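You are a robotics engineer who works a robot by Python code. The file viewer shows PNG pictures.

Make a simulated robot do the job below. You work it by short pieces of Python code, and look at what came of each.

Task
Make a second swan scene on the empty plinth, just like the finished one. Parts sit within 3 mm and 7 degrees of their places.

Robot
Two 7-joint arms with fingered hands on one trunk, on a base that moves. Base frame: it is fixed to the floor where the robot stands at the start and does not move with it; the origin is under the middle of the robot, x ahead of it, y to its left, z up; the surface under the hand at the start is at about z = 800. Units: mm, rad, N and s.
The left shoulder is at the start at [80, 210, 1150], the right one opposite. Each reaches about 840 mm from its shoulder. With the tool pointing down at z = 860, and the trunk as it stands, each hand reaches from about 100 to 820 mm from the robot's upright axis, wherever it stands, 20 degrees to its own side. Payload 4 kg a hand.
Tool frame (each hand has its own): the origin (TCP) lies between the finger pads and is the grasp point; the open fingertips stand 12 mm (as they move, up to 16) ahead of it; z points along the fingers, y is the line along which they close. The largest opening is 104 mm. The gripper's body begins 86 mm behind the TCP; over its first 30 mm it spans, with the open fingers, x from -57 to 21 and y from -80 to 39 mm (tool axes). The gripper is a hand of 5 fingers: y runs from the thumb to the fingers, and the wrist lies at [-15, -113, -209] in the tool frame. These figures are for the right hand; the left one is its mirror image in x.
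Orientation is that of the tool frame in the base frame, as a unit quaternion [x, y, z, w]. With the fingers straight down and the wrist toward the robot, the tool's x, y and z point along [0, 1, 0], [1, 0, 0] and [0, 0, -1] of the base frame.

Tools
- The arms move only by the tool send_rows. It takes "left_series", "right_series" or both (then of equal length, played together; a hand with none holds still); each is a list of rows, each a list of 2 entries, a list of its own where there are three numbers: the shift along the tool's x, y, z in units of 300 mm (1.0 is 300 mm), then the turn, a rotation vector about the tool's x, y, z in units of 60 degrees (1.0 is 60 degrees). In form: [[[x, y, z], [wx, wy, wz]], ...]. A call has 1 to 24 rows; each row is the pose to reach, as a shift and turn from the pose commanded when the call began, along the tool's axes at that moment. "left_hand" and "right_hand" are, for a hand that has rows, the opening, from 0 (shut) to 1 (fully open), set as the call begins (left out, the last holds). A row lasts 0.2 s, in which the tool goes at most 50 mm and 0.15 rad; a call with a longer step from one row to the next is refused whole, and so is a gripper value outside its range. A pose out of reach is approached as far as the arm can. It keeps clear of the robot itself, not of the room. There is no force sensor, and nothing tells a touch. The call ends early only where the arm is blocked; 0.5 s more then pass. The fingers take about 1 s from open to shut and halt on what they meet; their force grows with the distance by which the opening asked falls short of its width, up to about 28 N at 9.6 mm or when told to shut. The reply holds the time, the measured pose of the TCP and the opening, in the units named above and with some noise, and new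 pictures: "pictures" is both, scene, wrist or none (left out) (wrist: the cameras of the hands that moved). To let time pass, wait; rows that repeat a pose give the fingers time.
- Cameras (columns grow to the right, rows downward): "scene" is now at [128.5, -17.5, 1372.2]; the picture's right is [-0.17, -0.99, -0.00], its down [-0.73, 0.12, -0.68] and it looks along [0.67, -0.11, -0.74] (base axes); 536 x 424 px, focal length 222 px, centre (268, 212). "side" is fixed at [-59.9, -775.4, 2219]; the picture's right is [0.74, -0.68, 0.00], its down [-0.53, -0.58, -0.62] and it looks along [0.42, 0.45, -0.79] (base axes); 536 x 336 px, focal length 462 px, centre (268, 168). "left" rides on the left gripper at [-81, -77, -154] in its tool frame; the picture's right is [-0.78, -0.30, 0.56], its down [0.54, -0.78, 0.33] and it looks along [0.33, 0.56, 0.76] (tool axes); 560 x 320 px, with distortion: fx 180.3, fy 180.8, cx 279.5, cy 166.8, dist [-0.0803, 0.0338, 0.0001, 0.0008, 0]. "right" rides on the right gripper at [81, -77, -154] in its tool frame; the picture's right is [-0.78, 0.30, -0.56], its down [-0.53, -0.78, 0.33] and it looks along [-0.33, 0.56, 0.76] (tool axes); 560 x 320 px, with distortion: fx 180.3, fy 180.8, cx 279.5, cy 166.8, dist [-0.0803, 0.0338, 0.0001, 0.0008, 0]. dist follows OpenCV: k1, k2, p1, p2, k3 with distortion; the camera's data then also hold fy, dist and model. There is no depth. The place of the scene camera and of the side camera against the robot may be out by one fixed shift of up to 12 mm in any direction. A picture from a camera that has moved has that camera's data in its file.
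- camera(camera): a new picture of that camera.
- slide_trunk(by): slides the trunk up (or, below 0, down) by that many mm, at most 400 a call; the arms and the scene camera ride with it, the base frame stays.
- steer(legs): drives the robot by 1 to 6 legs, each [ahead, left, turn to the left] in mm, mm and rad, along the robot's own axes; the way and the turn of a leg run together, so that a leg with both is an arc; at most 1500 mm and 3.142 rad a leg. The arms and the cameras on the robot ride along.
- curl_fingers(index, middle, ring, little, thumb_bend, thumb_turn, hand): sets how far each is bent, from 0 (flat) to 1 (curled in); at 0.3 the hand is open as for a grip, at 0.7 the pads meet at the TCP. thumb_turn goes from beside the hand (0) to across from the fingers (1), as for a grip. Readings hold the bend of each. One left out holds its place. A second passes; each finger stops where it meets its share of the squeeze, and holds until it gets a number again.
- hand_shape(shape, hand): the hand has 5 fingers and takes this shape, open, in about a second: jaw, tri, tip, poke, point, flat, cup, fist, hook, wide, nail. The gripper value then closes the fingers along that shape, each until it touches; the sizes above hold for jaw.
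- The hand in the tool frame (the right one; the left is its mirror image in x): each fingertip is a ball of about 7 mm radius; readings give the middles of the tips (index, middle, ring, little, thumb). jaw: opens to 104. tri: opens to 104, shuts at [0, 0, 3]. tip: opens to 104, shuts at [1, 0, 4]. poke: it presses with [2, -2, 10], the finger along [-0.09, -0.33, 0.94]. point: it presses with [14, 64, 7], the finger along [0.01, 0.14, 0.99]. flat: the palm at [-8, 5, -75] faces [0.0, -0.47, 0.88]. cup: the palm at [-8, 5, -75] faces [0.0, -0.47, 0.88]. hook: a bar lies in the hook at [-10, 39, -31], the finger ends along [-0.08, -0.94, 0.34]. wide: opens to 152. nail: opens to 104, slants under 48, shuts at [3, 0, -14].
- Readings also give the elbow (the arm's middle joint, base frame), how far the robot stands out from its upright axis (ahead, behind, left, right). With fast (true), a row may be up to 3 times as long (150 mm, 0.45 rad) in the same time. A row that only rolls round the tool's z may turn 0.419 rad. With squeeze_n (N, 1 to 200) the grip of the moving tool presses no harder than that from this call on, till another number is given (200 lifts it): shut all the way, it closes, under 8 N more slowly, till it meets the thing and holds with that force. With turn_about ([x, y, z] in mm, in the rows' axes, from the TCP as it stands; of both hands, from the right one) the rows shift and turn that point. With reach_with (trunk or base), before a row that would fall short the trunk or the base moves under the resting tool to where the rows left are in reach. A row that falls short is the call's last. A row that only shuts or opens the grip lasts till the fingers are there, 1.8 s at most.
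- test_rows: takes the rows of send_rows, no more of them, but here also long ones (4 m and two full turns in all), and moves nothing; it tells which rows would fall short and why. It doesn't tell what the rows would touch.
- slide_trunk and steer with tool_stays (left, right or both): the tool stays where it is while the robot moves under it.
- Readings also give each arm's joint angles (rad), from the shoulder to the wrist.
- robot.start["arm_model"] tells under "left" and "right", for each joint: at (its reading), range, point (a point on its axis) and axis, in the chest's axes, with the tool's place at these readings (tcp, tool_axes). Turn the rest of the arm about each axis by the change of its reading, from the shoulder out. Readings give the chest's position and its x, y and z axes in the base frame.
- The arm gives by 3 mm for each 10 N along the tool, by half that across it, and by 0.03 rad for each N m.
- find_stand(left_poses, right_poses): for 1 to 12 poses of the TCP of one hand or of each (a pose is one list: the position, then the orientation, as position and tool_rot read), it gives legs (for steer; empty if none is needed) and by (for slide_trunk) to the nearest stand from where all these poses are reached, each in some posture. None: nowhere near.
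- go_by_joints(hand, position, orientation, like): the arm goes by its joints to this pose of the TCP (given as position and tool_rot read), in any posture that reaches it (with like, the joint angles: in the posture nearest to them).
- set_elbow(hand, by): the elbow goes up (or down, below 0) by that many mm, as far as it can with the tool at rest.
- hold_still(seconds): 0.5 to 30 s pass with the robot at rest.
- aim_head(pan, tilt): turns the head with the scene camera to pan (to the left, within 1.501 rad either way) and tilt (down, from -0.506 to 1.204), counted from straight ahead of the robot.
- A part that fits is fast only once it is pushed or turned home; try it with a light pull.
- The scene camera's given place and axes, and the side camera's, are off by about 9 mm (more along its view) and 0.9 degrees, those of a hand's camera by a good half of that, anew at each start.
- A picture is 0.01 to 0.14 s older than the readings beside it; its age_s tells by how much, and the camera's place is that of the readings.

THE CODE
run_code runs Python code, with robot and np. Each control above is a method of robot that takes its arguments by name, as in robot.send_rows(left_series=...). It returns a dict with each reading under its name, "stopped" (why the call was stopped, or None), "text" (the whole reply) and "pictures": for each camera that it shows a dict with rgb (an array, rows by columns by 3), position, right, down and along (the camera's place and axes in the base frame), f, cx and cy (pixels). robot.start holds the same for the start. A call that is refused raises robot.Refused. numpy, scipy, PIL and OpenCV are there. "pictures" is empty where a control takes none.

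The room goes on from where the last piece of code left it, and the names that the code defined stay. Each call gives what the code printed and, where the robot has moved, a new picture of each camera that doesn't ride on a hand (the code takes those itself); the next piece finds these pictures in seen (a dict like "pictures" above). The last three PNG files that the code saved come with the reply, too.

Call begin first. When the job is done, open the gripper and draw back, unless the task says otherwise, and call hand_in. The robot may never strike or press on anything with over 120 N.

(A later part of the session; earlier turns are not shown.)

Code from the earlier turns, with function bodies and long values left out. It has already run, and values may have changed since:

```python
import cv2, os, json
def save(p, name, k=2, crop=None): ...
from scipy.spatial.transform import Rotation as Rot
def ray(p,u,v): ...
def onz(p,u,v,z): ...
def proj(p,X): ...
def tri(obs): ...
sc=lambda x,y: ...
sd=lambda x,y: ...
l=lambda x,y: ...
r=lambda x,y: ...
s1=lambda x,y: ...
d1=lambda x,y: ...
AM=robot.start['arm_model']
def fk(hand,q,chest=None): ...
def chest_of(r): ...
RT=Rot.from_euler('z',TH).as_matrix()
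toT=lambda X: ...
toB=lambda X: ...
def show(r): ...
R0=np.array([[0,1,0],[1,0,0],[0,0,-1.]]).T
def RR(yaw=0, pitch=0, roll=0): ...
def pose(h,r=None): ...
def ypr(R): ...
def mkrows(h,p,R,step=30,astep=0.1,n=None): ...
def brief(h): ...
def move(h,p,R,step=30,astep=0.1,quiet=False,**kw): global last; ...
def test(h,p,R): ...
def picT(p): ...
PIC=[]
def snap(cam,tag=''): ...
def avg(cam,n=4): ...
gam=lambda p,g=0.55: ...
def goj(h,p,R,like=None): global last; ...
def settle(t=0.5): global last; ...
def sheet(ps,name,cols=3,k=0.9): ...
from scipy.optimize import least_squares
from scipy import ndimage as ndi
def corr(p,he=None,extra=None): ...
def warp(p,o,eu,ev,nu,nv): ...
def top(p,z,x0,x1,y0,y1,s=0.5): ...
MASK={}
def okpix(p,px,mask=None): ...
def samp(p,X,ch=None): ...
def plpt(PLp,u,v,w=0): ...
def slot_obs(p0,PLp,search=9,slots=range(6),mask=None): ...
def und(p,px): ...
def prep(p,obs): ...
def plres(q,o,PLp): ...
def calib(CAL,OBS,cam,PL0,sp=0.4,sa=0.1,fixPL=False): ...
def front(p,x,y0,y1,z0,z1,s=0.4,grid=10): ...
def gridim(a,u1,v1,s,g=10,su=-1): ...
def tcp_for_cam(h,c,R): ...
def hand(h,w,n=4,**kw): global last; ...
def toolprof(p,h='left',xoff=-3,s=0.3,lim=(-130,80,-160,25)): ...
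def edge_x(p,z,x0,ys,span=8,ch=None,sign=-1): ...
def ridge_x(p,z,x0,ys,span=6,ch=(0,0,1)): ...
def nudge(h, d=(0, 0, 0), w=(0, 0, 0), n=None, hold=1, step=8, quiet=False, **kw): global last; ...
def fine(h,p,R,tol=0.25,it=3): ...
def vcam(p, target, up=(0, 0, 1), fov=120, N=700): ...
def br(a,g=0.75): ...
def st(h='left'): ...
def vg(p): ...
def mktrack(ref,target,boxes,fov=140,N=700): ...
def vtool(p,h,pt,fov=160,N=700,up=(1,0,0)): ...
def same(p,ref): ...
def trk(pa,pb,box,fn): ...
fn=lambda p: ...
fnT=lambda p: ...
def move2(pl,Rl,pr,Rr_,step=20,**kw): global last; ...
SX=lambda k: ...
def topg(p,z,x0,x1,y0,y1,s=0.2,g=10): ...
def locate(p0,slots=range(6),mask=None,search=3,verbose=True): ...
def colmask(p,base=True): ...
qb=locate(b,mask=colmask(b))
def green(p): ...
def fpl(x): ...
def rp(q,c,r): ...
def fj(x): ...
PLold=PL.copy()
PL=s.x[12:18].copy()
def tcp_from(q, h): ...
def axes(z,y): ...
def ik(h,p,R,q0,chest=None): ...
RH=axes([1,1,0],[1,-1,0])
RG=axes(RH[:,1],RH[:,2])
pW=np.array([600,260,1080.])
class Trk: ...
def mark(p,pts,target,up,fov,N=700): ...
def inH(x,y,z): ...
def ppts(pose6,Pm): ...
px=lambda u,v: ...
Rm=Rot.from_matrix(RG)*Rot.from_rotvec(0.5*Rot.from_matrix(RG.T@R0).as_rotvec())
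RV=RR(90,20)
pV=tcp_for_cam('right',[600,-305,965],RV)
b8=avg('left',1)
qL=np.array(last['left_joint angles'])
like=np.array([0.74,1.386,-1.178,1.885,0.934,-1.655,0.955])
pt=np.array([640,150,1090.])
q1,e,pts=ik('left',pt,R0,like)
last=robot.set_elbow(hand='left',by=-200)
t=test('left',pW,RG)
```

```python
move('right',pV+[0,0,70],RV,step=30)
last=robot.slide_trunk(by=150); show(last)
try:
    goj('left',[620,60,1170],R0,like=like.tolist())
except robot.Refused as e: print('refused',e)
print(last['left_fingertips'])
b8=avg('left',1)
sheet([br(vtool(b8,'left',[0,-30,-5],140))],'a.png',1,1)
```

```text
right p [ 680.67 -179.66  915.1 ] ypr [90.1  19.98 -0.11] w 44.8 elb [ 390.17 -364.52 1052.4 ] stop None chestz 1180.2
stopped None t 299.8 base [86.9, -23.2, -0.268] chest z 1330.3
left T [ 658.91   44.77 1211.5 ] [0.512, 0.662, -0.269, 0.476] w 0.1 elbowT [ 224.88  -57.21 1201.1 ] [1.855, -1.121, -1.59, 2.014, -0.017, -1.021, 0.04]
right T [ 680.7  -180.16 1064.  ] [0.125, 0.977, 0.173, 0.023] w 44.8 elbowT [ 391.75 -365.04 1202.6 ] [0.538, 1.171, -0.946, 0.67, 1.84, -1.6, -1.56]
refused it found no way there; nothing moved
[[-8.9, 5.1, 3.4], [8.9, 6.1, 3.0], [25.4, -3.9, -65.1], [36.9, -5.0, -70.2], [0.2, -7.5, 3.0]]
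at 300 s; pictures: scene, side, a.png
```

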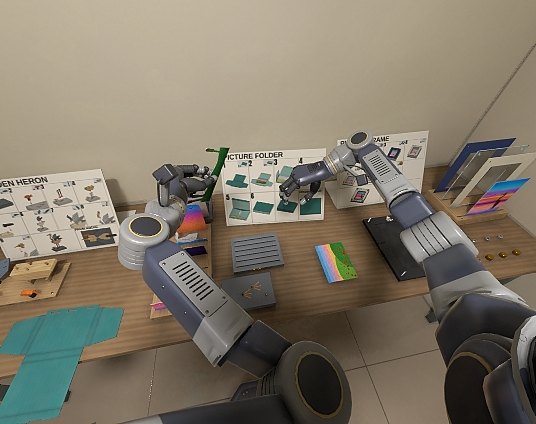

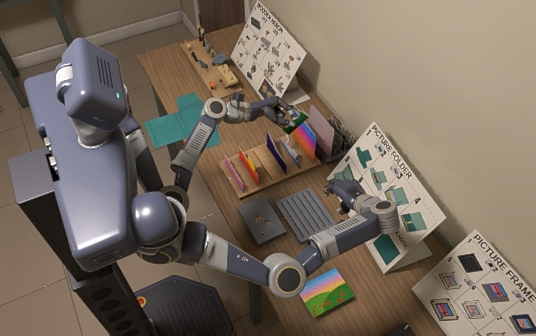

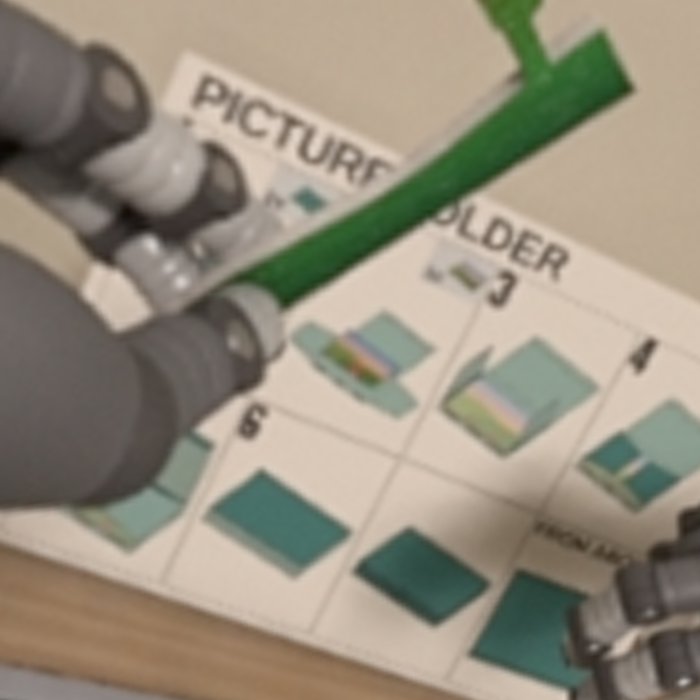

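```python
qL=np.array(last['left_joint angles']); ch=chest_of(last)
q1,e,pts=ik('left',np.array([620,60,1120.]),R0,like); print(q1,e)
def pathinfo(qa,qb,pr=True):
    out=[]
    for f in np.linspace(0,1,7):
        P_,R_,pts=fk('left',qa+(qb-qa)*f,ch); out.append(np.r_[toT(P_),toT(pts[3]),toT(pts[5])])
    out=np.array(out)
    if pr: print(out.round(0))
    return out
def cost(x):
    qs=[qL,x[:7],x[7:],q1]; r=[]
    for a_,b_ in zip(qs[:-1],qs[1:]):
        o=pathinfo(a_,b_,False); r+=list(np.clip(min(o[0,2],o[-1,2])-25-o[:,2],0,None)/5); r+=list(np.clip(1130-o[:,2],0,None)/10); r+=list(np.clip(o[:,0]-690,0,None)/10); r+=list(np.clip(520-o[:,0],0,None)/10)
        r+=list((b_-a_)*2)
    return np.array(r)
rg=np.array(AM['left']['range'])
s=least_squares(cost,np.r_[qL+(q1-qL)/3,qL+(q1-qL)*2/3],bounds=(np.tile(rg[:,0]+.1,2),np.tile(rg[:,1]-.1,2)))
HOPS=[s.x[:7],s.x[7:],q1]; print(HOPS)
for a_,b_ in zip([qL]+HOPS[:-1],HOPS): pathinfo(a_,b_)
```

```text
[ 0.46  1.3  -1.34  1.73  0.73 -1.58  1.13] 0.0007024438305861832
[array([ 1.39, -0.16, -1.37,  2.26,  0.24, -1.03,  0.43]), array([ 0.93,  0.84, -1.07,  2.14,  0.41, -1.22,  0.79]), array([ 0.46,  1.3 , -1.34,  1.73,  0.73, -1.58,  1.13])]
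[[ 656.   44. 1214.  227.  -58. 1200.  444.  139. 1268.]
 [ 635.   47. 1177.  202.  -38. 1159.  427.  142. 1245.]
 [ 616.   55. 1151.  179.  -10. 1122.  411.  149. 1230.]
 [ 599.   68. 1135.  161.   26. 1091.  397.  160. 1221.]
 [ 587.   82. 1130.  149.   67. 1066.  385.  172. 1219.]
 [ 578.   94. 1134.  143.  112. 1047.  376.  184. 1223.]
 [ 571.  102. 1146.  144.  160. 1035.  368.  194. 1232.]]
[[ 571.  102. 1146.  144.  160. 1035.  368.  194. 1232.]
 [ 572.  114. 1133.  153.  209. 1030.  376.  204. 1233.]
 [ 578.  128. 1130.  170.  256. 1034.  385.  214. 1240.]
 [ 588.  141. 1137.  194.  300. 1045.  396.  221. 1253.]
 [ 601.  151. 1156.  223.  338. 1064.  407.  224. 1273.]
 [ 615.  155. 1184.  256.  368. 1090.  417.  223. 1298.]
 [ 629.  153. 1222.  290.  390. 1123.  425.  217. 1328.]]
[[ 629.  153. 1222.  290.  390. 1123.  425.  217. 1328.]
 [ 630.  126. 1196.  314.  393. 1141.  444.  196. 1327.]
 [ 629.  105. 1173.  338.  391. 1160.  460.  173. 1327.]
 [ 627.   88. 1153.  362.  386. 1180.  475.  149. 1326.]
 [ 624.   75. 1137.  384.  378. 1201.  487.  125. 1326.]
 [ 622.   66. 1126.  405.  366. 1223.  498.  100. 1327.]
 [ 620.   60. 1120.  423.  351. 1245.  507.   75. 1329.]]
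at 300 s; pictures: none, as the robot has not moved
```

```python
ok=True
for q in HOPS:
    P_,R_,_=fk('left',q,chest_of(last))
    try: goj('left',toT(P_),RT.T@R_,like=q.tolist())
    except robot.Refused as e: print('refused',e); ok=False; break
print(last['t'],last['left_fingertips'])
if ok:
    last=robot.slide_trunk(by=-150); show(last)
    move2([SX(0),-52,880],R0,pV,RV,step=25,right_hand=8/104)
    nudge('left',(0,0,-22),step=10)
    a=avg('right',2); b=avg('left',2); print(last['t'],last['left_fingertips'])
    sheet([br(vcam(a,[SX(0),-70,845],fov=110)),br(vtool(b,'left',[0,-35,-15],130))],'b.png',2,1.1)
```

```text
left p [ 570.82  102.3  1148.1 ] ypr [  2.33  28.12 -42.8 ] w 0.0 elb [ 182.92  -25.73 1138.  ] stop None chestz 1330.5
[1.703, -0.86, -1.318, 2.271, 0.241, -1.218, -0.335]
refused it found no way there; nothing moved
301.6 [[-9.3, 4.2, 4.4], [8.9, 6.1, 3.0], [25.4, -3.9, -65.1], [36.9, -5.0, -70.2], [0.2, -7.5, 3.0]]
at 302 s; pictures: scene, side
```

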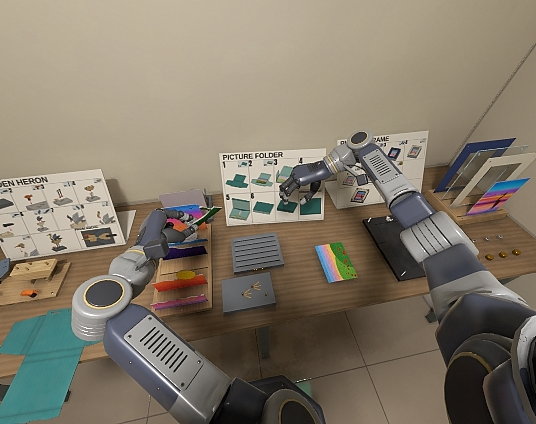

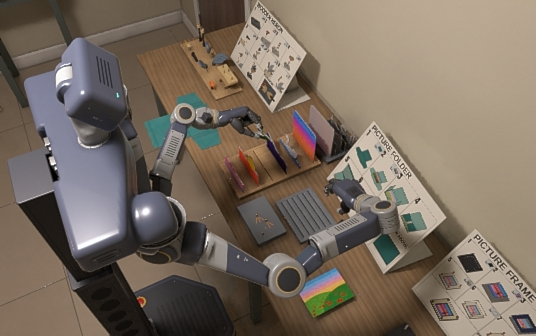

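```python
last=robot.set_elbow(hand='left',by=-150); brief('left'); print(last['left_joint angles'],last['t'])
for pp,R in [([600,260,1230],RG),([600,300,1150],R0),([600,350,1180],pose('left')[1]),([620,60,1120],R0)]:
    test('left',pp,R)
```

```text
left p [ 570.61  102.35 1146.  ] ypr [  2.33  28.12 -42.8 ] w 1.2 elb [ 142.17  166.63 1033.4 ] stop None chestz 1330.3
[1.37, -0.143, -1.363, 2.272, 0.241, -1.038, 0.452] 303.2
every row is in reach
left fingertips at the last pose, as now bent (base frame): [[652.0, 98.0, 1239.0], [653.0, 100.0, 1221.0], [610.0, 154.0, 1205.0], [607.0, 157.0, 1193.0], [641.0, 93.0, 1230.0]]
every row is in reach
left fingertips at the last pose, as now bent (base frame): [[658.0, 128.0, 1146.0], [665.0, 145.0, 1147.0], [659.0, 163.0, 1215.0], [661.0, 175.0, 1219.0], [649.0, 140.0, 1148.0]]
every row is in reach
left fingertips at the last pose, as now bent (base frame): [[673.0, 177.0, 1184.0], [677.0, 191.0, 1173.0], [648.0, 249.0, 1204.0], [647.0, 260.0, 1198.0], [663.0, 184.0, 1175.0]]
every row is in reach
left fingertips at the last pose, as now bent (base frame): [[617.0, -109.0, 1116.0], [623.0, -92.0, 1117.0], [618.0, -74.0, 1186.0], [620.0, -62.0, 1190.0], [608.0, -98.0, 1118.0]]
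at 303 s; pictures: scene, side
```

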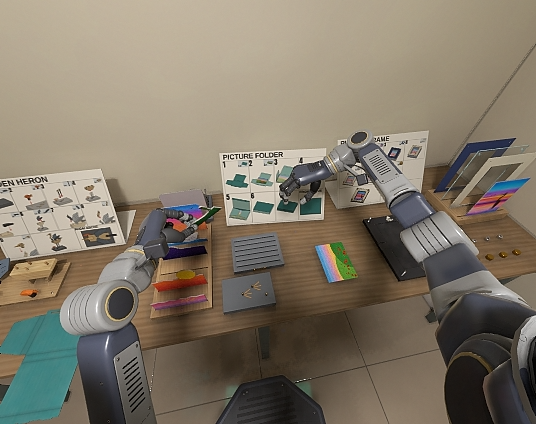

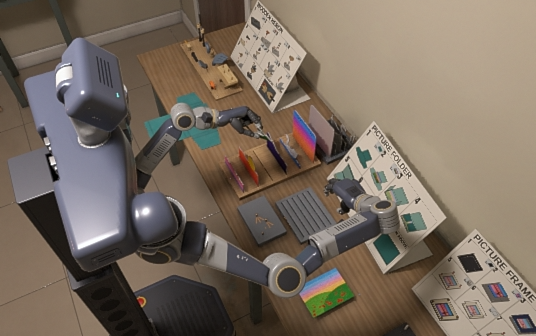

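```python
move('left',[590,230,1150],pose('left')[1],step=35); print(last['left_joint angles'])
if last['left_joint angles'][1]>0:
    move('left',[620,100,1130],R0,step=35,astep=0.13); print(last['left_joint angles'],last['t'],last['left_fingertips'])
    b8=avg('left',1)
    sheet([br(vtool(b8,'left',[0,-30,-5],140))],'a.png',1,1)
```

```text
left p [ 590.65  228.87 1149.7 ] ypr [  2.24  28.2  -42.67] w 1.6 elb [ 157.74  294.05 1044.  ] stop None chestz 1330.6
[1.527, 0.309, -1.161, 2.124, 0.824, -1.038, 0.408]
  left p [ 620.65  101.52 1131.1 ] ypr [-0.   -0.28 -0.36] w 1.5 elb [ 394.64  356.93 1191.8 ] stop None chestz 1329.7
[0.522, 1.126, -1.122, 1.791, 0.621, -1.695, 0.901] 307.7 [[-8.0, 3.7, 3.0], [8.9, 6.1, 3.0], [25.4, -3.9, -65.1], [36.9, -5.0, -70.2], [0.1, -7.9, 1.5]]
at 308 s; pictures: scene, side, a.png
```

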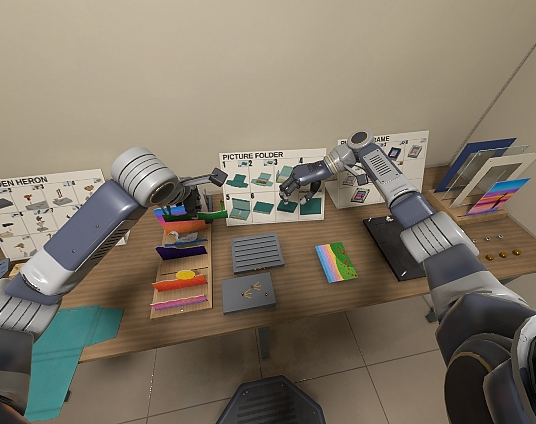

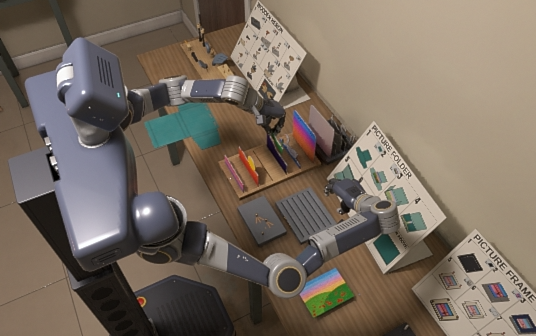

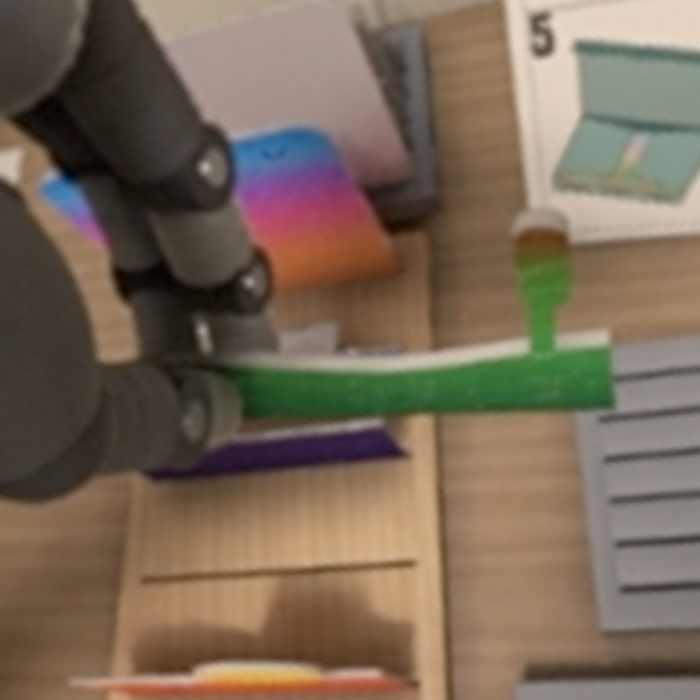

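```python
last=robot.slide_trunk(by=-150)
move2([SX(0),-52,900],RR(6),pV,RV,step=25,right_hand=8/104)
nudge('left',(0,0,-42),step=14)
a=avg('right',2); b=avg('left',2); print(last['t'],last['left_fingertips'])
sheet([br(vcam(a,[SX(0),-70,845],fov=110)),br(vtool(b,'left',[0,-35,-15],130))],'b.png',2,1.1)
```

```text
left p [621.69 -52.97 900.7 ] ypr [5.94 0.39 0.27] w 1.6 elb [ 435.11  235.   1034.3 ] stop None chestz 1179.6
  right p [ 679.9  -180.27  843.9 ] ypr [90.01 20.08  0.03] w 7.4 elb [ 393.09 -346.08 1030.7 ] stop None chestz 1179.6
  left p [621.06 -52.93 858.2 ] ypr [5.94 0.39 0.27] w 1.6 elb [ 423.17  235.18 1016.4 ] stop None chestz 1179.3
313.1 [[-8.0, 3.7, 3.0], [7.8, 6.9, 3.1], [25.4, -3.9, -65.1], [36.9, -5.0, -70.2], [0.1, -7.9, 1.5]]
at 313 s; pictures: scene, side, b.png
```

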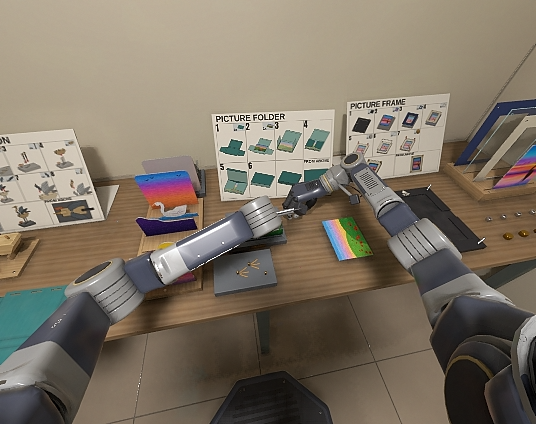

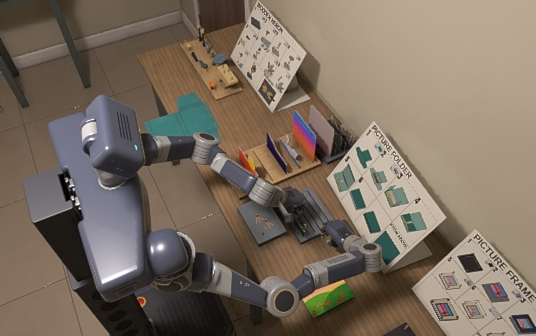

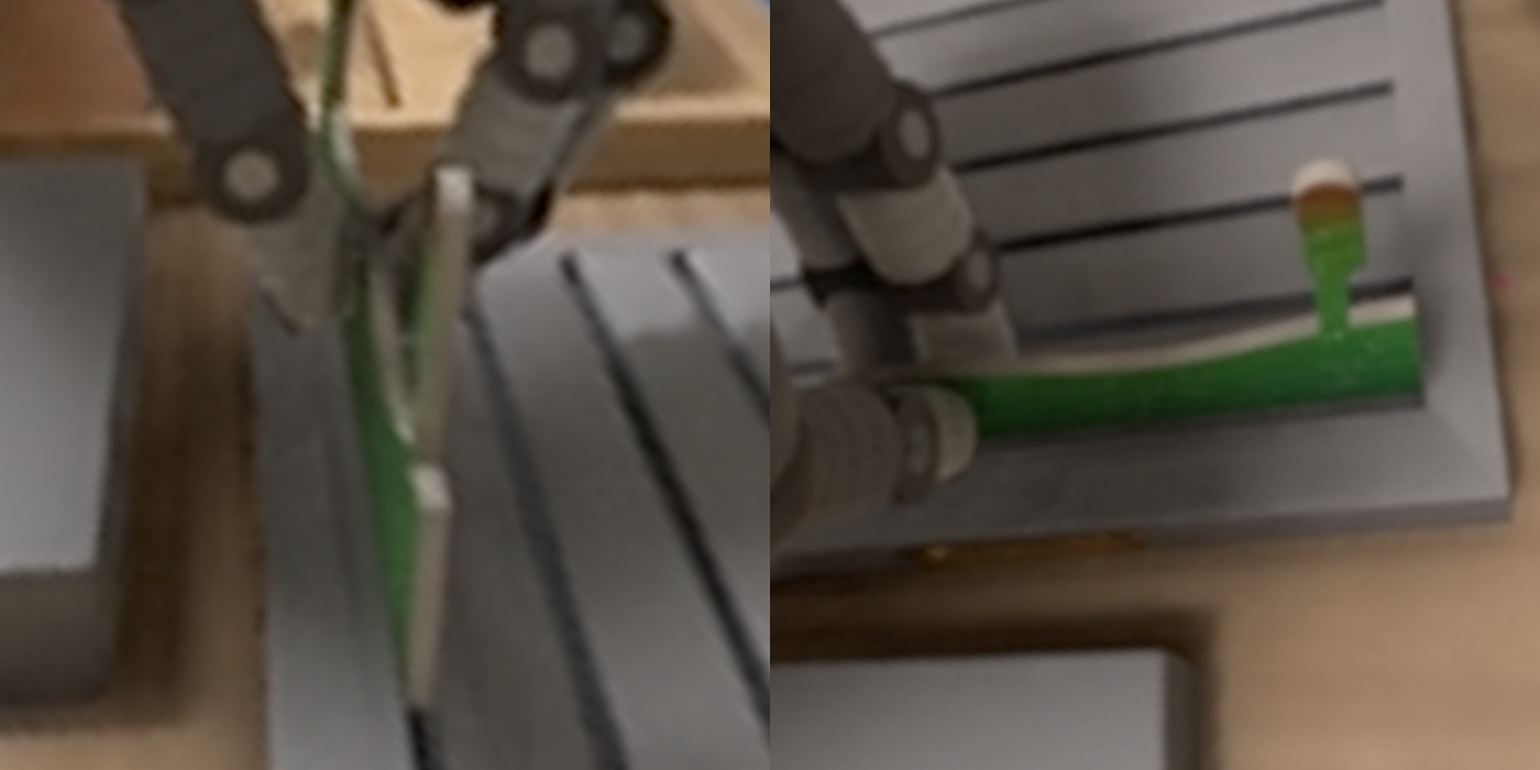

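```python
# outline of the reeds from the flat picture
qf=locate(PIC[qb['id']],mask=colmask(PIC[qb['id']]),verbose=False)
Af=np.array([652.58,-46.41,829.69])+(PL[:3]-PLold[:3]);Cf=np.array([649.24,113.65,822.33])+(PL[:3]-PLold[:3]);Df=np.array([622.64,113.44,823.0])+(PL[:3]-PLold[:3])
es=(Af-Cf)/np.linalg.norm(Af-Cf); eh=Df-Cf; eh-=es*(eh@es); eh/=np.linalg.norm(eh); Of=(Af+Cf)/2
im=warp(qf,Of-90*es+85*eh,es*.2,-eh*.2,900,475); g=green(dict(rgb=im))
prof=[]
for s_ in np.arange(-78,79,2.):
    col=g[:,int((s_+90)/.2)]; hs=85-.2*np.arange(475); i0=np.argmin(np.abs(hs-12)); 
    up=hs[i0-np.argmax(col[i0::-1]<0.5)]; dn=hs[i0+np.argmax(col[i0:]<0.5)]; prof.append((s_,up,dn))
prof=np.array(prof); print(prof[::4].T)
for h_ in (10,32,48,52): 
    row=g[int((85-h_)/.2)]>0.5; print(h_,-90+.2*np.nonzero(row[1:]!=row[:-1])[0])
save(im,'a.png',1.3)
```

```text
[[-78.  -70.  -62.  -54.  -46.  -38.  -30.  -22.  -14.   -6.    2.   10.   18.   26.   34.   42.   50.   58.   66.   74. ]
 [ 26.2  51.2  24.2  22.   20.8  20.6  21.6  23.4  25.   26.8  27.2  26.4  24.8  23.   21.6  21.4  22.8  52.4  26.2  27.8]
 [ -0.6  -2.   -1.4  -1.4  -1.4  -1.4  -1.4  -1.6  -1.8  -0.8  -1.   -0.8  -0.8  -0.6  -0.8  -1.   -0.6  -0.8  -0.8  -1. ]]
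10 [-80.8  81.2]
32 [-71.8 -65.8  54.6  62.8  66.4  74.8]
48 [-75.  -67.4  52.4  61.   69.2  74.2]
52 [54.  59.  70.2 72.2]
at 313 s; pictures: a.png
```

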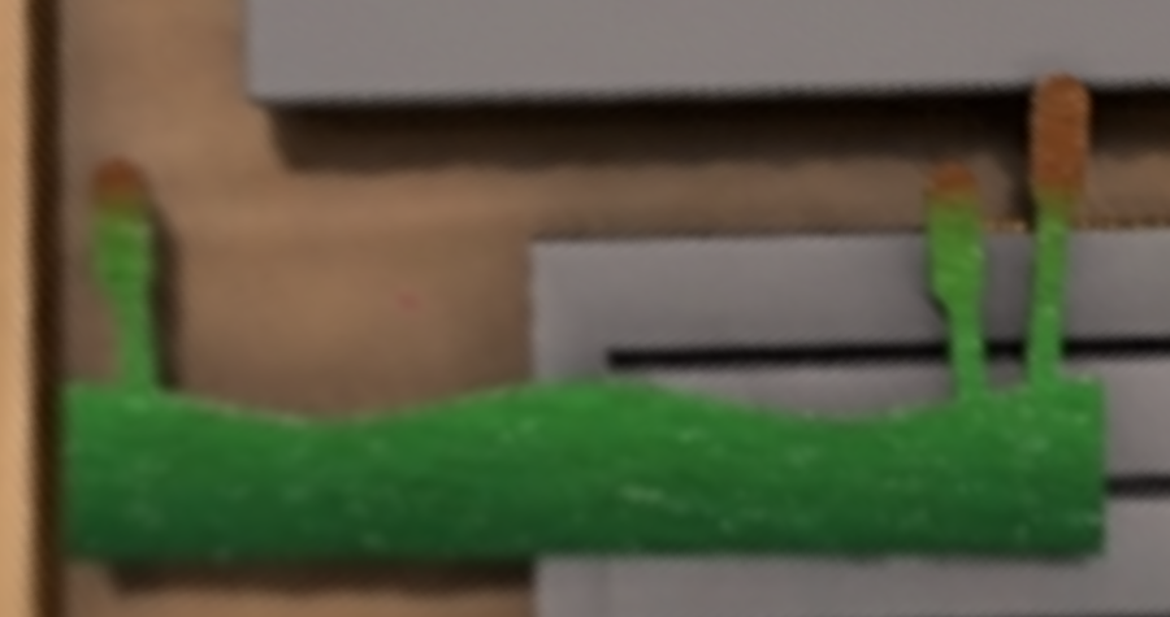

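```python
def sampc(p,px):
    im=np.asarray(p['rgb'],float)
    return np.stack([ndi.map_coordinates(im[...,c],[px[...,1].ravel(),px[...,0].ravel()],order=1,mode='nearest').reshape(px.shape[:-1]) for c in range(3)],-1)
def edge_pts(kind,vals,fixed,x=-1.5):
    out=[]
    for v in vals:
        if kind=='bottom': out.append(((x,v,0),(0,1,0),(0,0,1)))
        if kind=='right': out.append(((x,fixed,v),(0,0,1),(0,1,0)))
        if kind=='left': out.append(((x,fixed,v),(0,0,1),(0,-1,0)))
        if kind=='top':
            sl=(fixed(v+1)-fixed(v-1))/2; out.append(((x,v,fixed(v)),(0,1,sl),(0,sl,-1)))
    return out
def find_edges(q,x6,E,win,din=1.8,lum=0.0):
    Pm=np.array([e[0] for e in E],float);Tm=np.array([e[1] for e in E],float);Im=np.array([e[2] for e in E],float)
    p0=proj(q,ppts(x6,Pm)); t=proj(q,ppts(x6,Pm+Tm))-p0; i_=proj(q,ppts(x6,Pm+Im))-p0
    t/=np.linalg.norm(t,axis=1,keepdims=True); n=np.stack([-t[:,1],t[:,0]],1); n*=np.sign((n*i_).sum(1))[:,None]  # inward
    ts=np.arange(-win-3,win+3.01,0.2); res=[]
    C=np.mean([sampc(q,p0[:,None]+n[:,None]*ts[None,:,None]+dt*t[:,None]) for dt in (-.7,0,.7)],0)
    for j in range(len(E)):
        c=C[j]; ch=np.stack([c[:,0]-c[:,1],c[:,1]-c[:,2],lum*c.mean(1)],1)
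        ref=q.get('facech'); 
        cin=ch[np.argmin(np.abs(ts-din-0.5))] if ref is None else ref
        u=cin/(np.linalg.norm(cin)+1e-6); f=ch@u
        g=ndi.gaussian_filter1d(f,3,order=1)*np.exp(-0.5*(ts/(win*1.2))**2); g[np.abs(ts)>win]=-1e9
        k=np.argmax(g); hi=f[min(k+int(din/.2),len(ts)-1)]; lo=f[max(k-int(din/.2),0)]
        if hi-lo<6: continue
        lv=(hi+lo)/2; cand=np.nonzero((f[:-1]<lv)&(f[1:]>=lv))[0]
        if len(cand)==0: continue
        k=cand[np.argmin(np.abs(cand-k))]; tt=ts[k]+0.2*(lv-f[k])/(f[k+1]-f[k])
        res.append((Pm[j],n[j],p0[j]+n[j]*tt))
    return res
def fitpanel(views,x0,wins=(4,2,1.5),pts=(),prior=(5,5,5,.1,.1,.1)):
    x=np.array(x0,float)
    for win in wins:
        F=[(q,find_edges(q,x,E,win)) for q,E in views]
        A=[(q,np.array([r[0] for r in R_]),np.array([r[1] for r in R_]),np.array([r[2] for r in R_])) for q,R_ in F if len(R_)]
        def f(y):
            r=[((proj(q,ppts(y,Pm))-o)*n).sum(1)/0.25 for q,Pm,n,o in A]
            r+=[(proj(q,ppts(y,pm))[0]-np.array(uv))/0.3 for q,pm,uv in pts]
            return np.concatenate(r+[(y-x0)/np.array(prior)])
        s=least_squares(f,x,loss='cauchy',f_scale=1.5,x_scale=[1,1,1,.01,.01,.01]); x=s.x
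    sd=np.sqrt(np.diag(np.linalg.pinv(s.jac.T@s.jac)))
    print('  n',[len(a_[1]) for a_ in A],'med px',[round(float(np.median(np.abs(((proj(q,ppts(x,Pm))-o)*n).sum(1)))),2) for q,Pm,n,o in A],'sd',sd[:3],np.degrees(sd[3:]))
    return x,A
def slotpose(k): return np.r_[plpt(PL,(k-2.5)*22,0),0,0,np.radians(PL[3])]
def report(x,k):
    sp=slotpose(k); Rs=Rot.from_rotvec(sp[3:]); c=Rs.inv().apply(ppts(x,np.array([[0,80,0],[0,0,0],[0,-80,0.]]))-sp[:3])
    w=np.degrees((Rs.inv()*Rot.from_rotvec(x[3:])).as_rotvec())
    print('  vs slot: left end',c[0],'mid',c[1],'right end',c[2],'| roll,lean,yaw',w); return c,w
def overlay(q,x,polys,target,up,fov,N=770,A=None,k=None):
    a_=np.array(target,float)-q['position']; D=np.linalg.norm(a_); a_/=D
    r_=np.cross(a_,up); r_/=np.linalg.norm(r_); d=np.cross(a_,r_); s=fov/N
    im=np.ascontiguousarray(br(warp(q,np.array(target)-r_*s*N/2-d*s*N/2,r_*s,d*s,N,N),0.65).astype(np.uint8))
    def pj(X):
        v=np.atleast_2d(X)-q['position']; kk=D/(v@a_); return np.stack([N/2+kk*(v@r_)/s,N/2+kk*(v@d)/s],1)
    if k is not None:
        sp=slotpose(k); cv2.polylines(im,[(pj(ppts(sp,np.array([[-1.75,80.8,0],[-1.75,-80.8,0],[1.75,-80.8,0],[1.75,80.8,0]])))*16).astype(np.int32)],True,(0,200,255),1,cv2.LINE_AA,4)
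    for Pm in polys: cv2.polylines(im,[(pj(ppts(x,np.array(Pm,float)))*16).astype(np.int32)],False,(255,0,0),1,cv2.LINE_AA,4)
    if A is not None:
        for qq,Pm,n,o in A:
            if qq is q:
                for uv in o:
                    o_,d_=ray(q,*uv); c=pj(o_+d_*100)[0]; cv2.circle(im,(int(c[0]),int(c[1])),2,(255,255,0),-1)
    return im
def occl(p,x,h,H=70):
    q=corr(p); m=np.zeros(p['rgb'].shape[:2],np.uint8)
    def hull(X): 
        X=np.array(X); X=X[(X-q['position'])@q['along']>20]
        cv2.fillConvexPoly(m,cv2.convexHull(proj(q,X).astype(np.int32)),1)
    hull(ppts(x,np.array([[a_,b_,c_] for a_ in (-4,4) for b_ in (-83,0,83) for c_ in (-2,H)],float)))
    P0=toT(p['read'][h+'_position']);Rt=RT.T@Rot.from_quat(p['read'][h+'_tool_rot']).as_matrix()
    hull([P0+Rt@np.array(v) for v in [(a_,b_,c_) for a_ in (-20,20) for b_,c_ in ((-20,13),(20,13),(-45,-50),(50,-35),(-45,-90),(40,-90))]])
    return (m>0)|MASK[p['cam']]
hreed=lambda s:np.interp(s,prof[:,0],prof[:,1]-0.5)
MODEL={}
MODEL['reeds']=dict(H=62,left=edge_pts('bottom',np.arange(-77,-14,3),0)+edge_pts('right',np.arange(4,24,3),-80)+edge_pts('top',np.arange(-60,-14,4),hreed)+edge_pts('right',[46,49],-74.8)+edge_pts('left',[46,49],-67.6),
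    right=edge_pts('bottom',np.arange(-66,-10,3),0)+edge_pts('right',np.arange(9,24,2),-80),
    polys=[[(-1.5,80,27),(-1.5,80,0),(-1.5,-80,0),(-1.5,-80,26.6),(1.5,-80,26.6),(1.5,-80,0),(-1.5,-80,0)],[(-1.5,s_,hreed(s_)) for s_ in np.arange(-62,52,4.)],[(-1.5,-68.8,26),(-1.5,-71.7,60.7),(1.5,-71.7,60.7),(1.5,-68.8,26)],[(-1.5,70,27),(-1.5,73.2,73.8),(1.5,73.2,73.8),(1.5,70,27)]])
P0,Rc=pose('left'); x0=np.r_[P0+[-2,0,-21],0,np.radians(4),0]
qa=locate(a,mask=occl(a,x0,'left')); qb=locate(b,mask=occl(b,x0,'left'))
M=MODEL['reeds']
qa['facech']=qb['facech']=np.array([-1,1,0.])
x,A=fitpanel([(qb,M['left']),(qa,M['right'])],x0,wins=(4,3,2,1.5)); report(x,0)
sheet([overlay(qa,x,M['polys'],[SX(0),-70,850],(0,0,1),120,A=A,k=0),overlay(qb,x,M['polys'],[SX(0),-95,845],(1,0,0),120,A=A,k=0)],'a.png',2,1)
```

```text
locate right n 50 3 med 0.15 [-0.71 -1.47 -0.22  0.15 -0.03 -0.01]
  locate left n 24 2 med 0.07 [-0.43 -1.28  0.44  0.05 -0.05 -0.13]
  n [44, 27] med px [0.08, 0.11] sd [0.19 0.12 0.48] [0.36 0.25 0.16]
  vs slot: left end [-3.33 78.94 17.8 ] mid [-2.43 -1.   14.81] right end [ -1.52 -80.94  11.82] | roll,lean,yaw [2.13 3.06 0.71]
at 313 s; pictures: a.png
```

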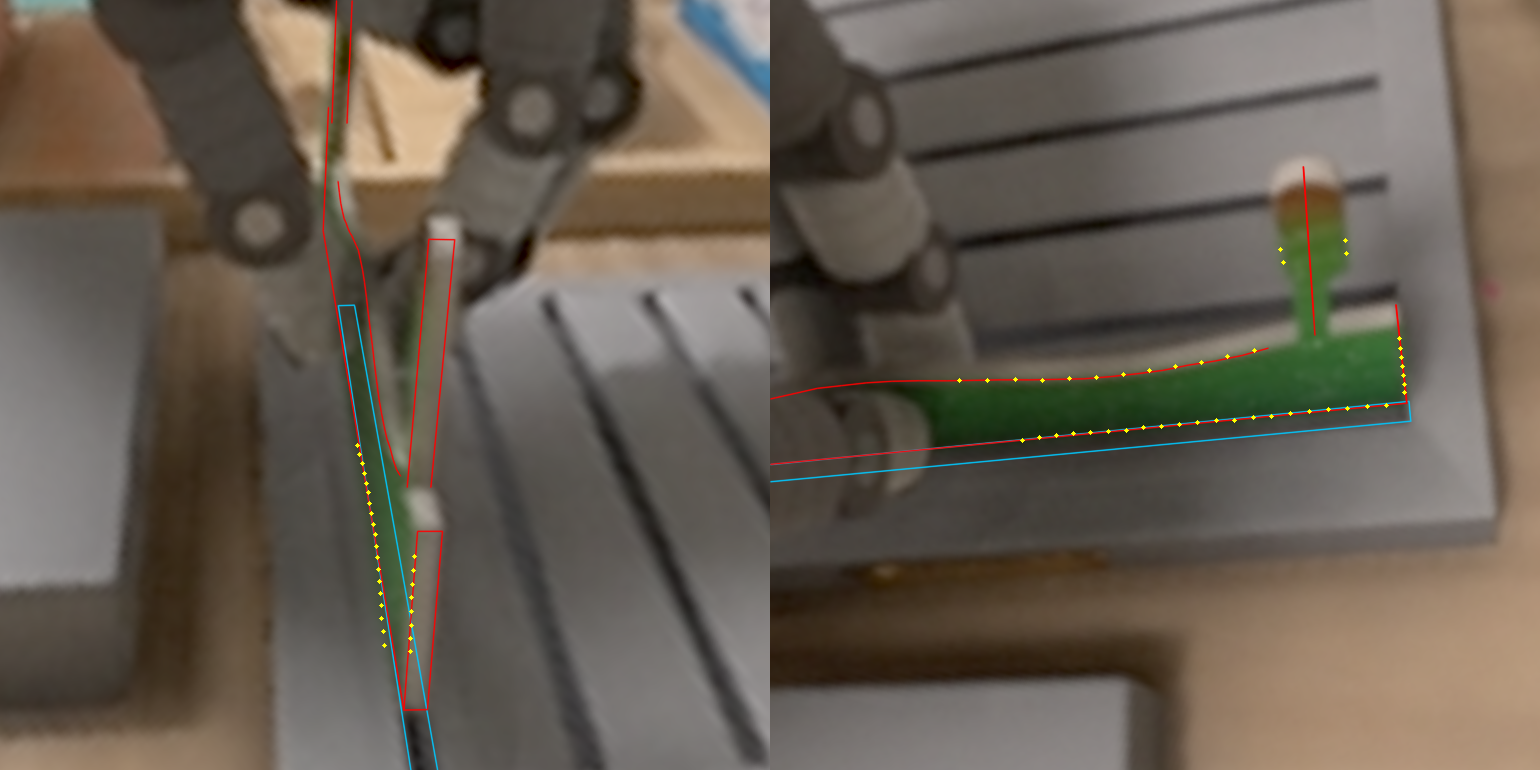

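```python
STATE={}
def measure(name,k,xg,n=2,wins=(3,2,1.5),show_=True,fname='a.png',hmin=None):
    M=MODEL[name]; b=avg('left',n); a=avg('right',n)
    qa=locate(a,mask=occl(a,xg,'left',M['H'])|extra_mask(a),slots=M.get('slots',range(6))); qb=locate(b,mask=occl(b,xg,'left',M['H'])|extra_mask(b),slots=M.get('slots',range(6)))
    qa['facech']=qb['facech']=M.get('ch')
    EL,ER=M['left'],M['right']
    if hmin is not None:
        EL=[e for e in EL if e[0][2]>hmin]; ER=[e for e in ER if e[0][2]>hmin]
    x,A=fitpanel([(qb,EL),(qa,ER)],xg,wins=wins); c,w=report(x,k)
    STATE.update(x=x,qa=qa,qb=qb,A=A,a=a,b=b)
    if show_: drawfit(name,k,fname)
    return x
def drawfit(name,k,fname='a.png'):
    M=MODEL[name]; x=STATE['x']; f=M.get('fov',120)
    sheet([overlay(STATE['qa'],x,M['polys'],[SX(k),-70,M.get('zc',850)],(0,0,1),f,A=STATE['A'],k=k),overlay(STATE['qb'],x,M['polys'],[SX(k),-95,M.get('zc',850)-5],(1,0,0),f,A=STATE['A'],k=k)],fname,2,1)
def extra_mask(p): return np.zeros(p['rgb'].shape[:2],bool)
def servo(x,k,height,off=(0,0),roll=0,lean=0,yaw=0,gain=1,**kw):
    sp=slotpose(k); Rs=Rot.from_rotvec(sp[3:]); Rd=Rs*Rot.from_rotvec(np.radians([roll,lean,yaw])); pd=sp[:3]+Rs.apply([off[0],off[1],height])
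    dR=Rd*Rot.from_rotvec(x[3:]).inv(); P0,Rc=pose('left')
    d=pd+dR.apply(P0-x[:3])-P0; w=np.degrees(dR.as_rotvec()); print('  move',d,w)
    nudge('left',d,w,**kw)
    return np.r_[pd,Rd.as_rotvec()]
MODEL['reeds']['ch']=np.array([-1,1,0.])
xg=servo(x,0,3.5,step=6)
x=measure('reeds',0,xg); print(last['t'],last['left_fingertips'])
```

```text
move [  1.29   1.77 -11.22] [-2.12 -3.06 -0.71]
  left p [622.44 -52.67 847.2 ] ypr [ 5.48  2.78 -2.22] w 1.6 elb [ 410.55  246.24 1005.  ] stop None chestz 1179.3
  locate right n 46 3 med 0.16 [-0.79 -1.23 -0.29  0.15 -0.03 -0.07]
  locate left n 31 3 med 0.05 [-0.53 -0.53  1.59  0.09 -0.09 -0.05]
  n [44, 27] med px [0.11, 0.13] sd [0.2  0.11 0.38] [0.23 0.26 0.16]
  vs slot: left end [-3.4  78.44  6.72] mid [-1.89 -1.55  5.86] right end [ -0.38 -81.53   4.99] | roll,lean,yaw [0.62 0.15 1.08]
314.5 [[-8.0, 3.7, 3.0], [7.8, 6.9, 3.1], [25.4, -3.9, -65.1], [36.9, -5.0, -70.2], [0.1, -7.9, 1.5]]
at 315 s; pictures: scene, side, a.png
```

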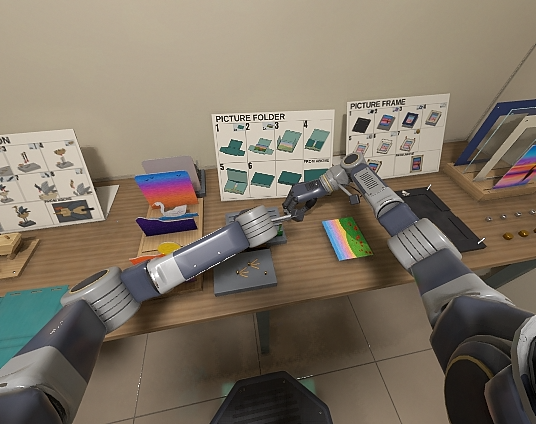

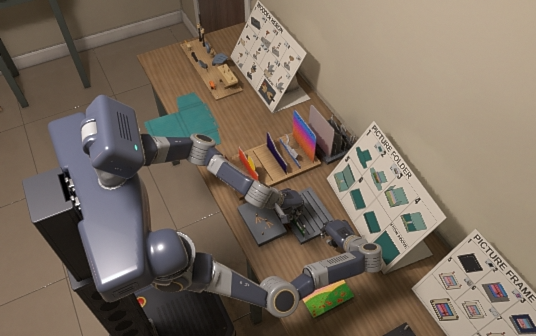

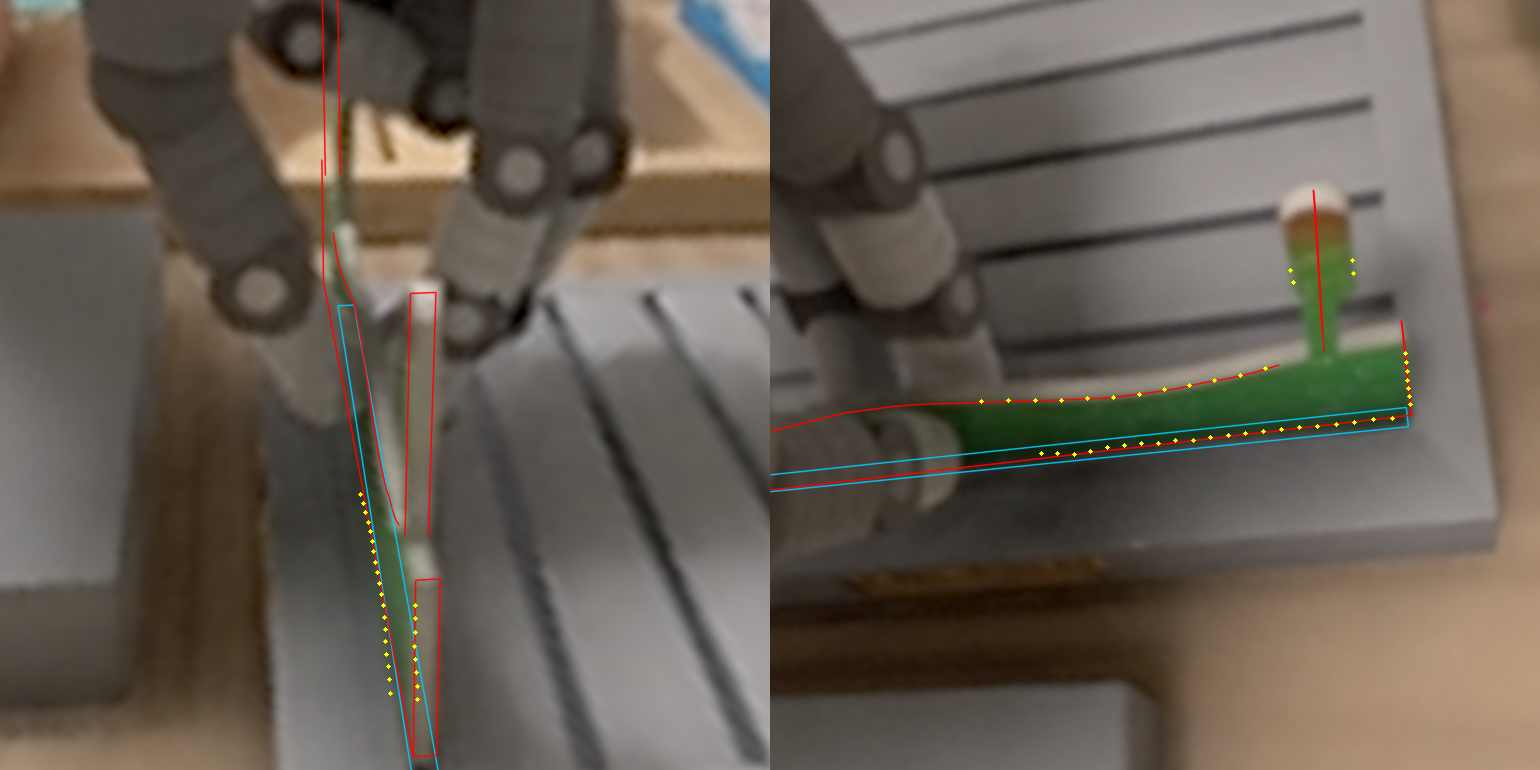

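```python
nudge('right',(SX(0)-STATE['qa']['position'][0],0,0),step=12,hold=1)
b=avg('left',2); a=avg('right',2)
qa=locate(a,mask=occl(a,x,'left')); qb=locate(b,mask=occl(b,x,'left')); print(qa['position'],last['t'])
qa['facech']=qb['facech']=np.array([-1,1,0.])
sheet([overlay(qa,x,[],[SX(0),-70,850],(0,0,1),110,N=900),overlay(qa,x,M['polys'],[SX(0),-70,850],(0,0,1),110,N=900,k=0)],'a.png',2,0.85)
```

```text
right p [ 700.   -180.06  844.1 ] ypr [90.15 20.3   0.27] w 7.4 elb [ 419.48 -322.92 1056.6 ] stop None chestz 1179.3
  locate right n 66 5 med 0.16 [-2.29  0.37 -1.34  0.09 -0.68 -0.06]
  locate left n 22 2 med 0.07 [ 0.37 -0.21  0.76  0.12 -0.1  -0.12]
[ 620.33 -304.76  960.41] 316.1
at 316 s; pictures: scene, side, a.png
```

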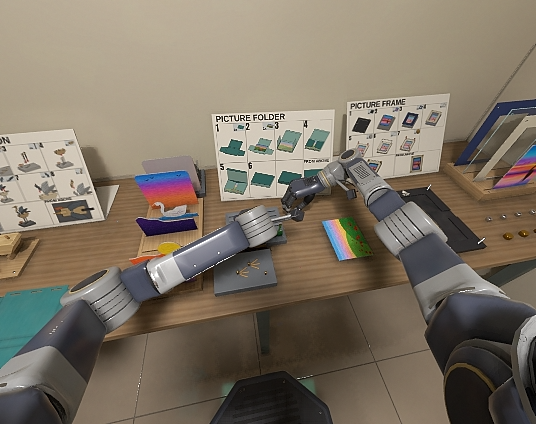

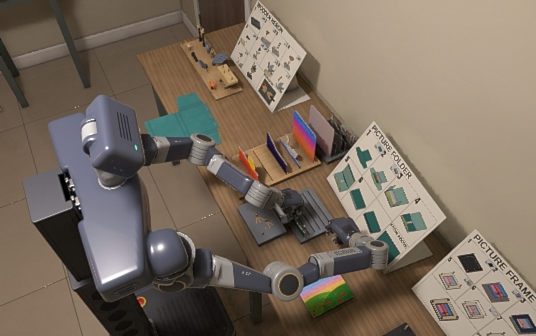

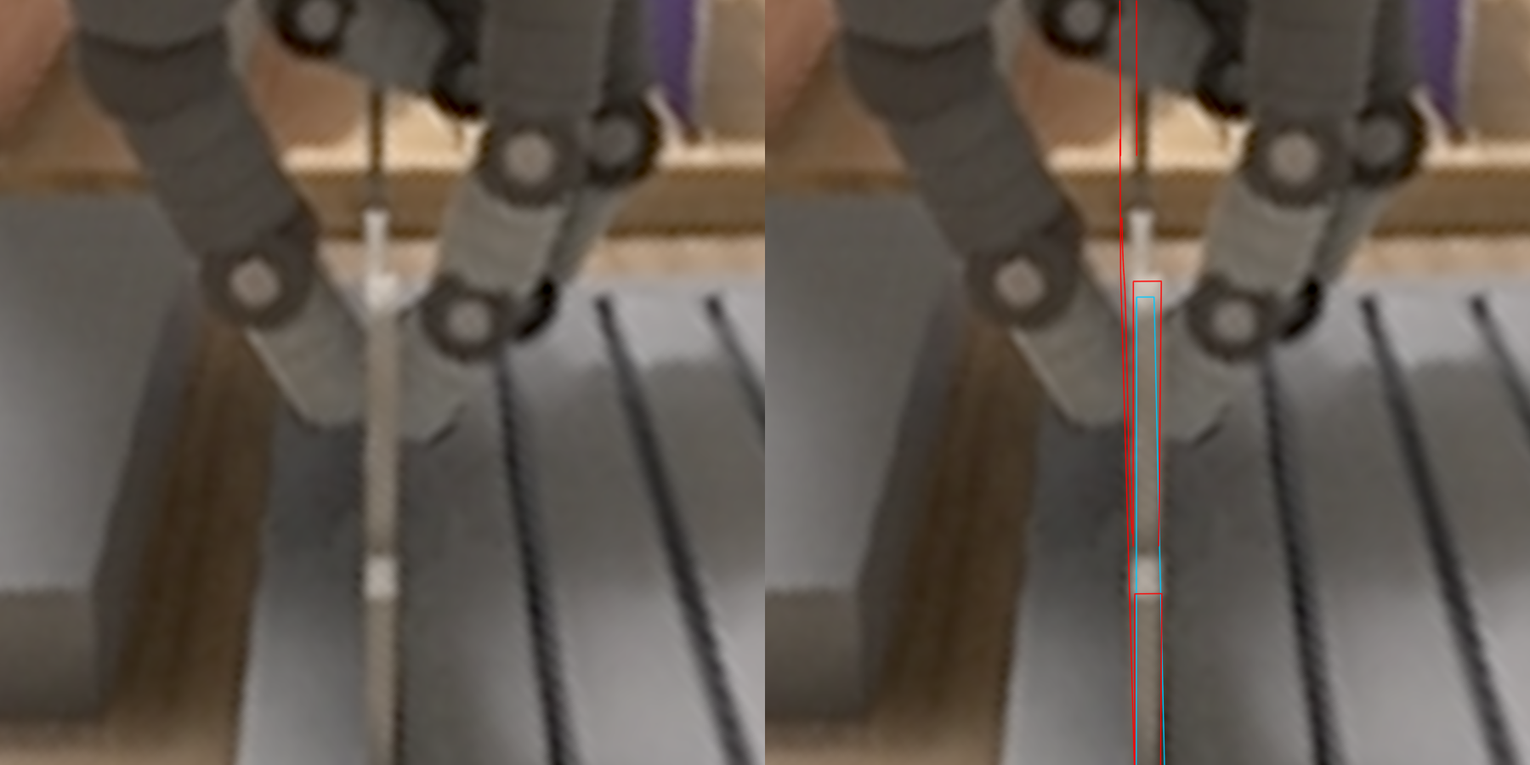

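```python
def find_ridges(q,x6,E,win):
    res=[]; ts=np.arange(-win-4,win+4.01,0.1)
    for Pm,Tm,sg in E:
        Pm=np.array(Pm,float); p0=proj(q,ppts(x6,Pm))[0]; t=proj(q,ppts(x6,Pm+np.array(Tm)))[0]-p0; t/=np.linalg.norm(t); n=np.array([-t[1],t[0]])
        c=np.mean([sampc(q,p0+n*ts[:,None]+dt*t) for dt in (-.6,0,.6)],0).mean(1)
        X=ppts(x6,Pm); wpx=np.linalg.norm(proj(q,X+[1.5,0,0])-proj(q,X-[1.5,0,0]))
        g=ndi.gaussian_filter1d(c,4,order=1)*sg; h=int(round(max(wpx,2.0)/2/0.1))
        up=np.roll(g,h); dn=-np.roll(g,-h); sc=np.minimum(up,dn)+0.3*(up+dn); sc[np.abs(ts)>win]=-1e9
        k=np.argmax(sc)
        if min(up[k],dn[k])<0.15: continue
        i0=k-h-7+np.argmax(g[k-h-7:k-h+8]); i1=k+h-7+np.argmin(g[k+h-7:k+h+8])
        res.append((Pm,n,p0+n*(ts[i0]+ts[i1])/2))
    return res
_fe=find_edges
def find_any(q,x6,E,win):
    if len(E)==0: return []
    Eg=[e for e in E if not np.isscalar(e[2])]; Rg=[e for e in E if np.isscalar(e[2])]
    return (_fe(q,x6,Eg,win) if Eg else [])+(find_ridges(q,x6,Rg,win) if Rg else [])
find_edges=find_any
V=(0,0,1)
MODEL['reeds']['right']=[((0,-80,h),V,1) for h in np.arange(3,24,3)]+[((0,s_,26.4),(0,1,0),1) for s_ in (-78,-76,-74)]+[((0,-74,h),V,1) for h in np.arange(36,60,4)]+[((0,s_,hreed(s_)),(0,1,0),1) for s_ in (32,36,40,44,48)]+[((0,54,h),V,-1) for h in np.arange(30,48,2.5)]
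M=MODEL['reeds']
x,A=fitpanel([(qb,M['left']),(qa,M['right'])],x,wins=(3,2,1.5)); report(x,0)
STATE.update(x=x,qa=qa,qb=qb,A=A); M['fov']=135; M['zc']=845; drawfit('reeds',0)
```

```text
n [44, 26] med px [0.1, 0.11] sd [0.14 0.11 0.29] [0.21 0.21 0.07]
  vs slot: left end [-0.76 78.92  7.1 ] mid [-0.55 -1.08  6.6 ] right end [ -0.35 -81.08   6.1 ] | roll,lean,yaw [ 0.36 -0.41  0.15]
at 316 s; pictures: a.png
```

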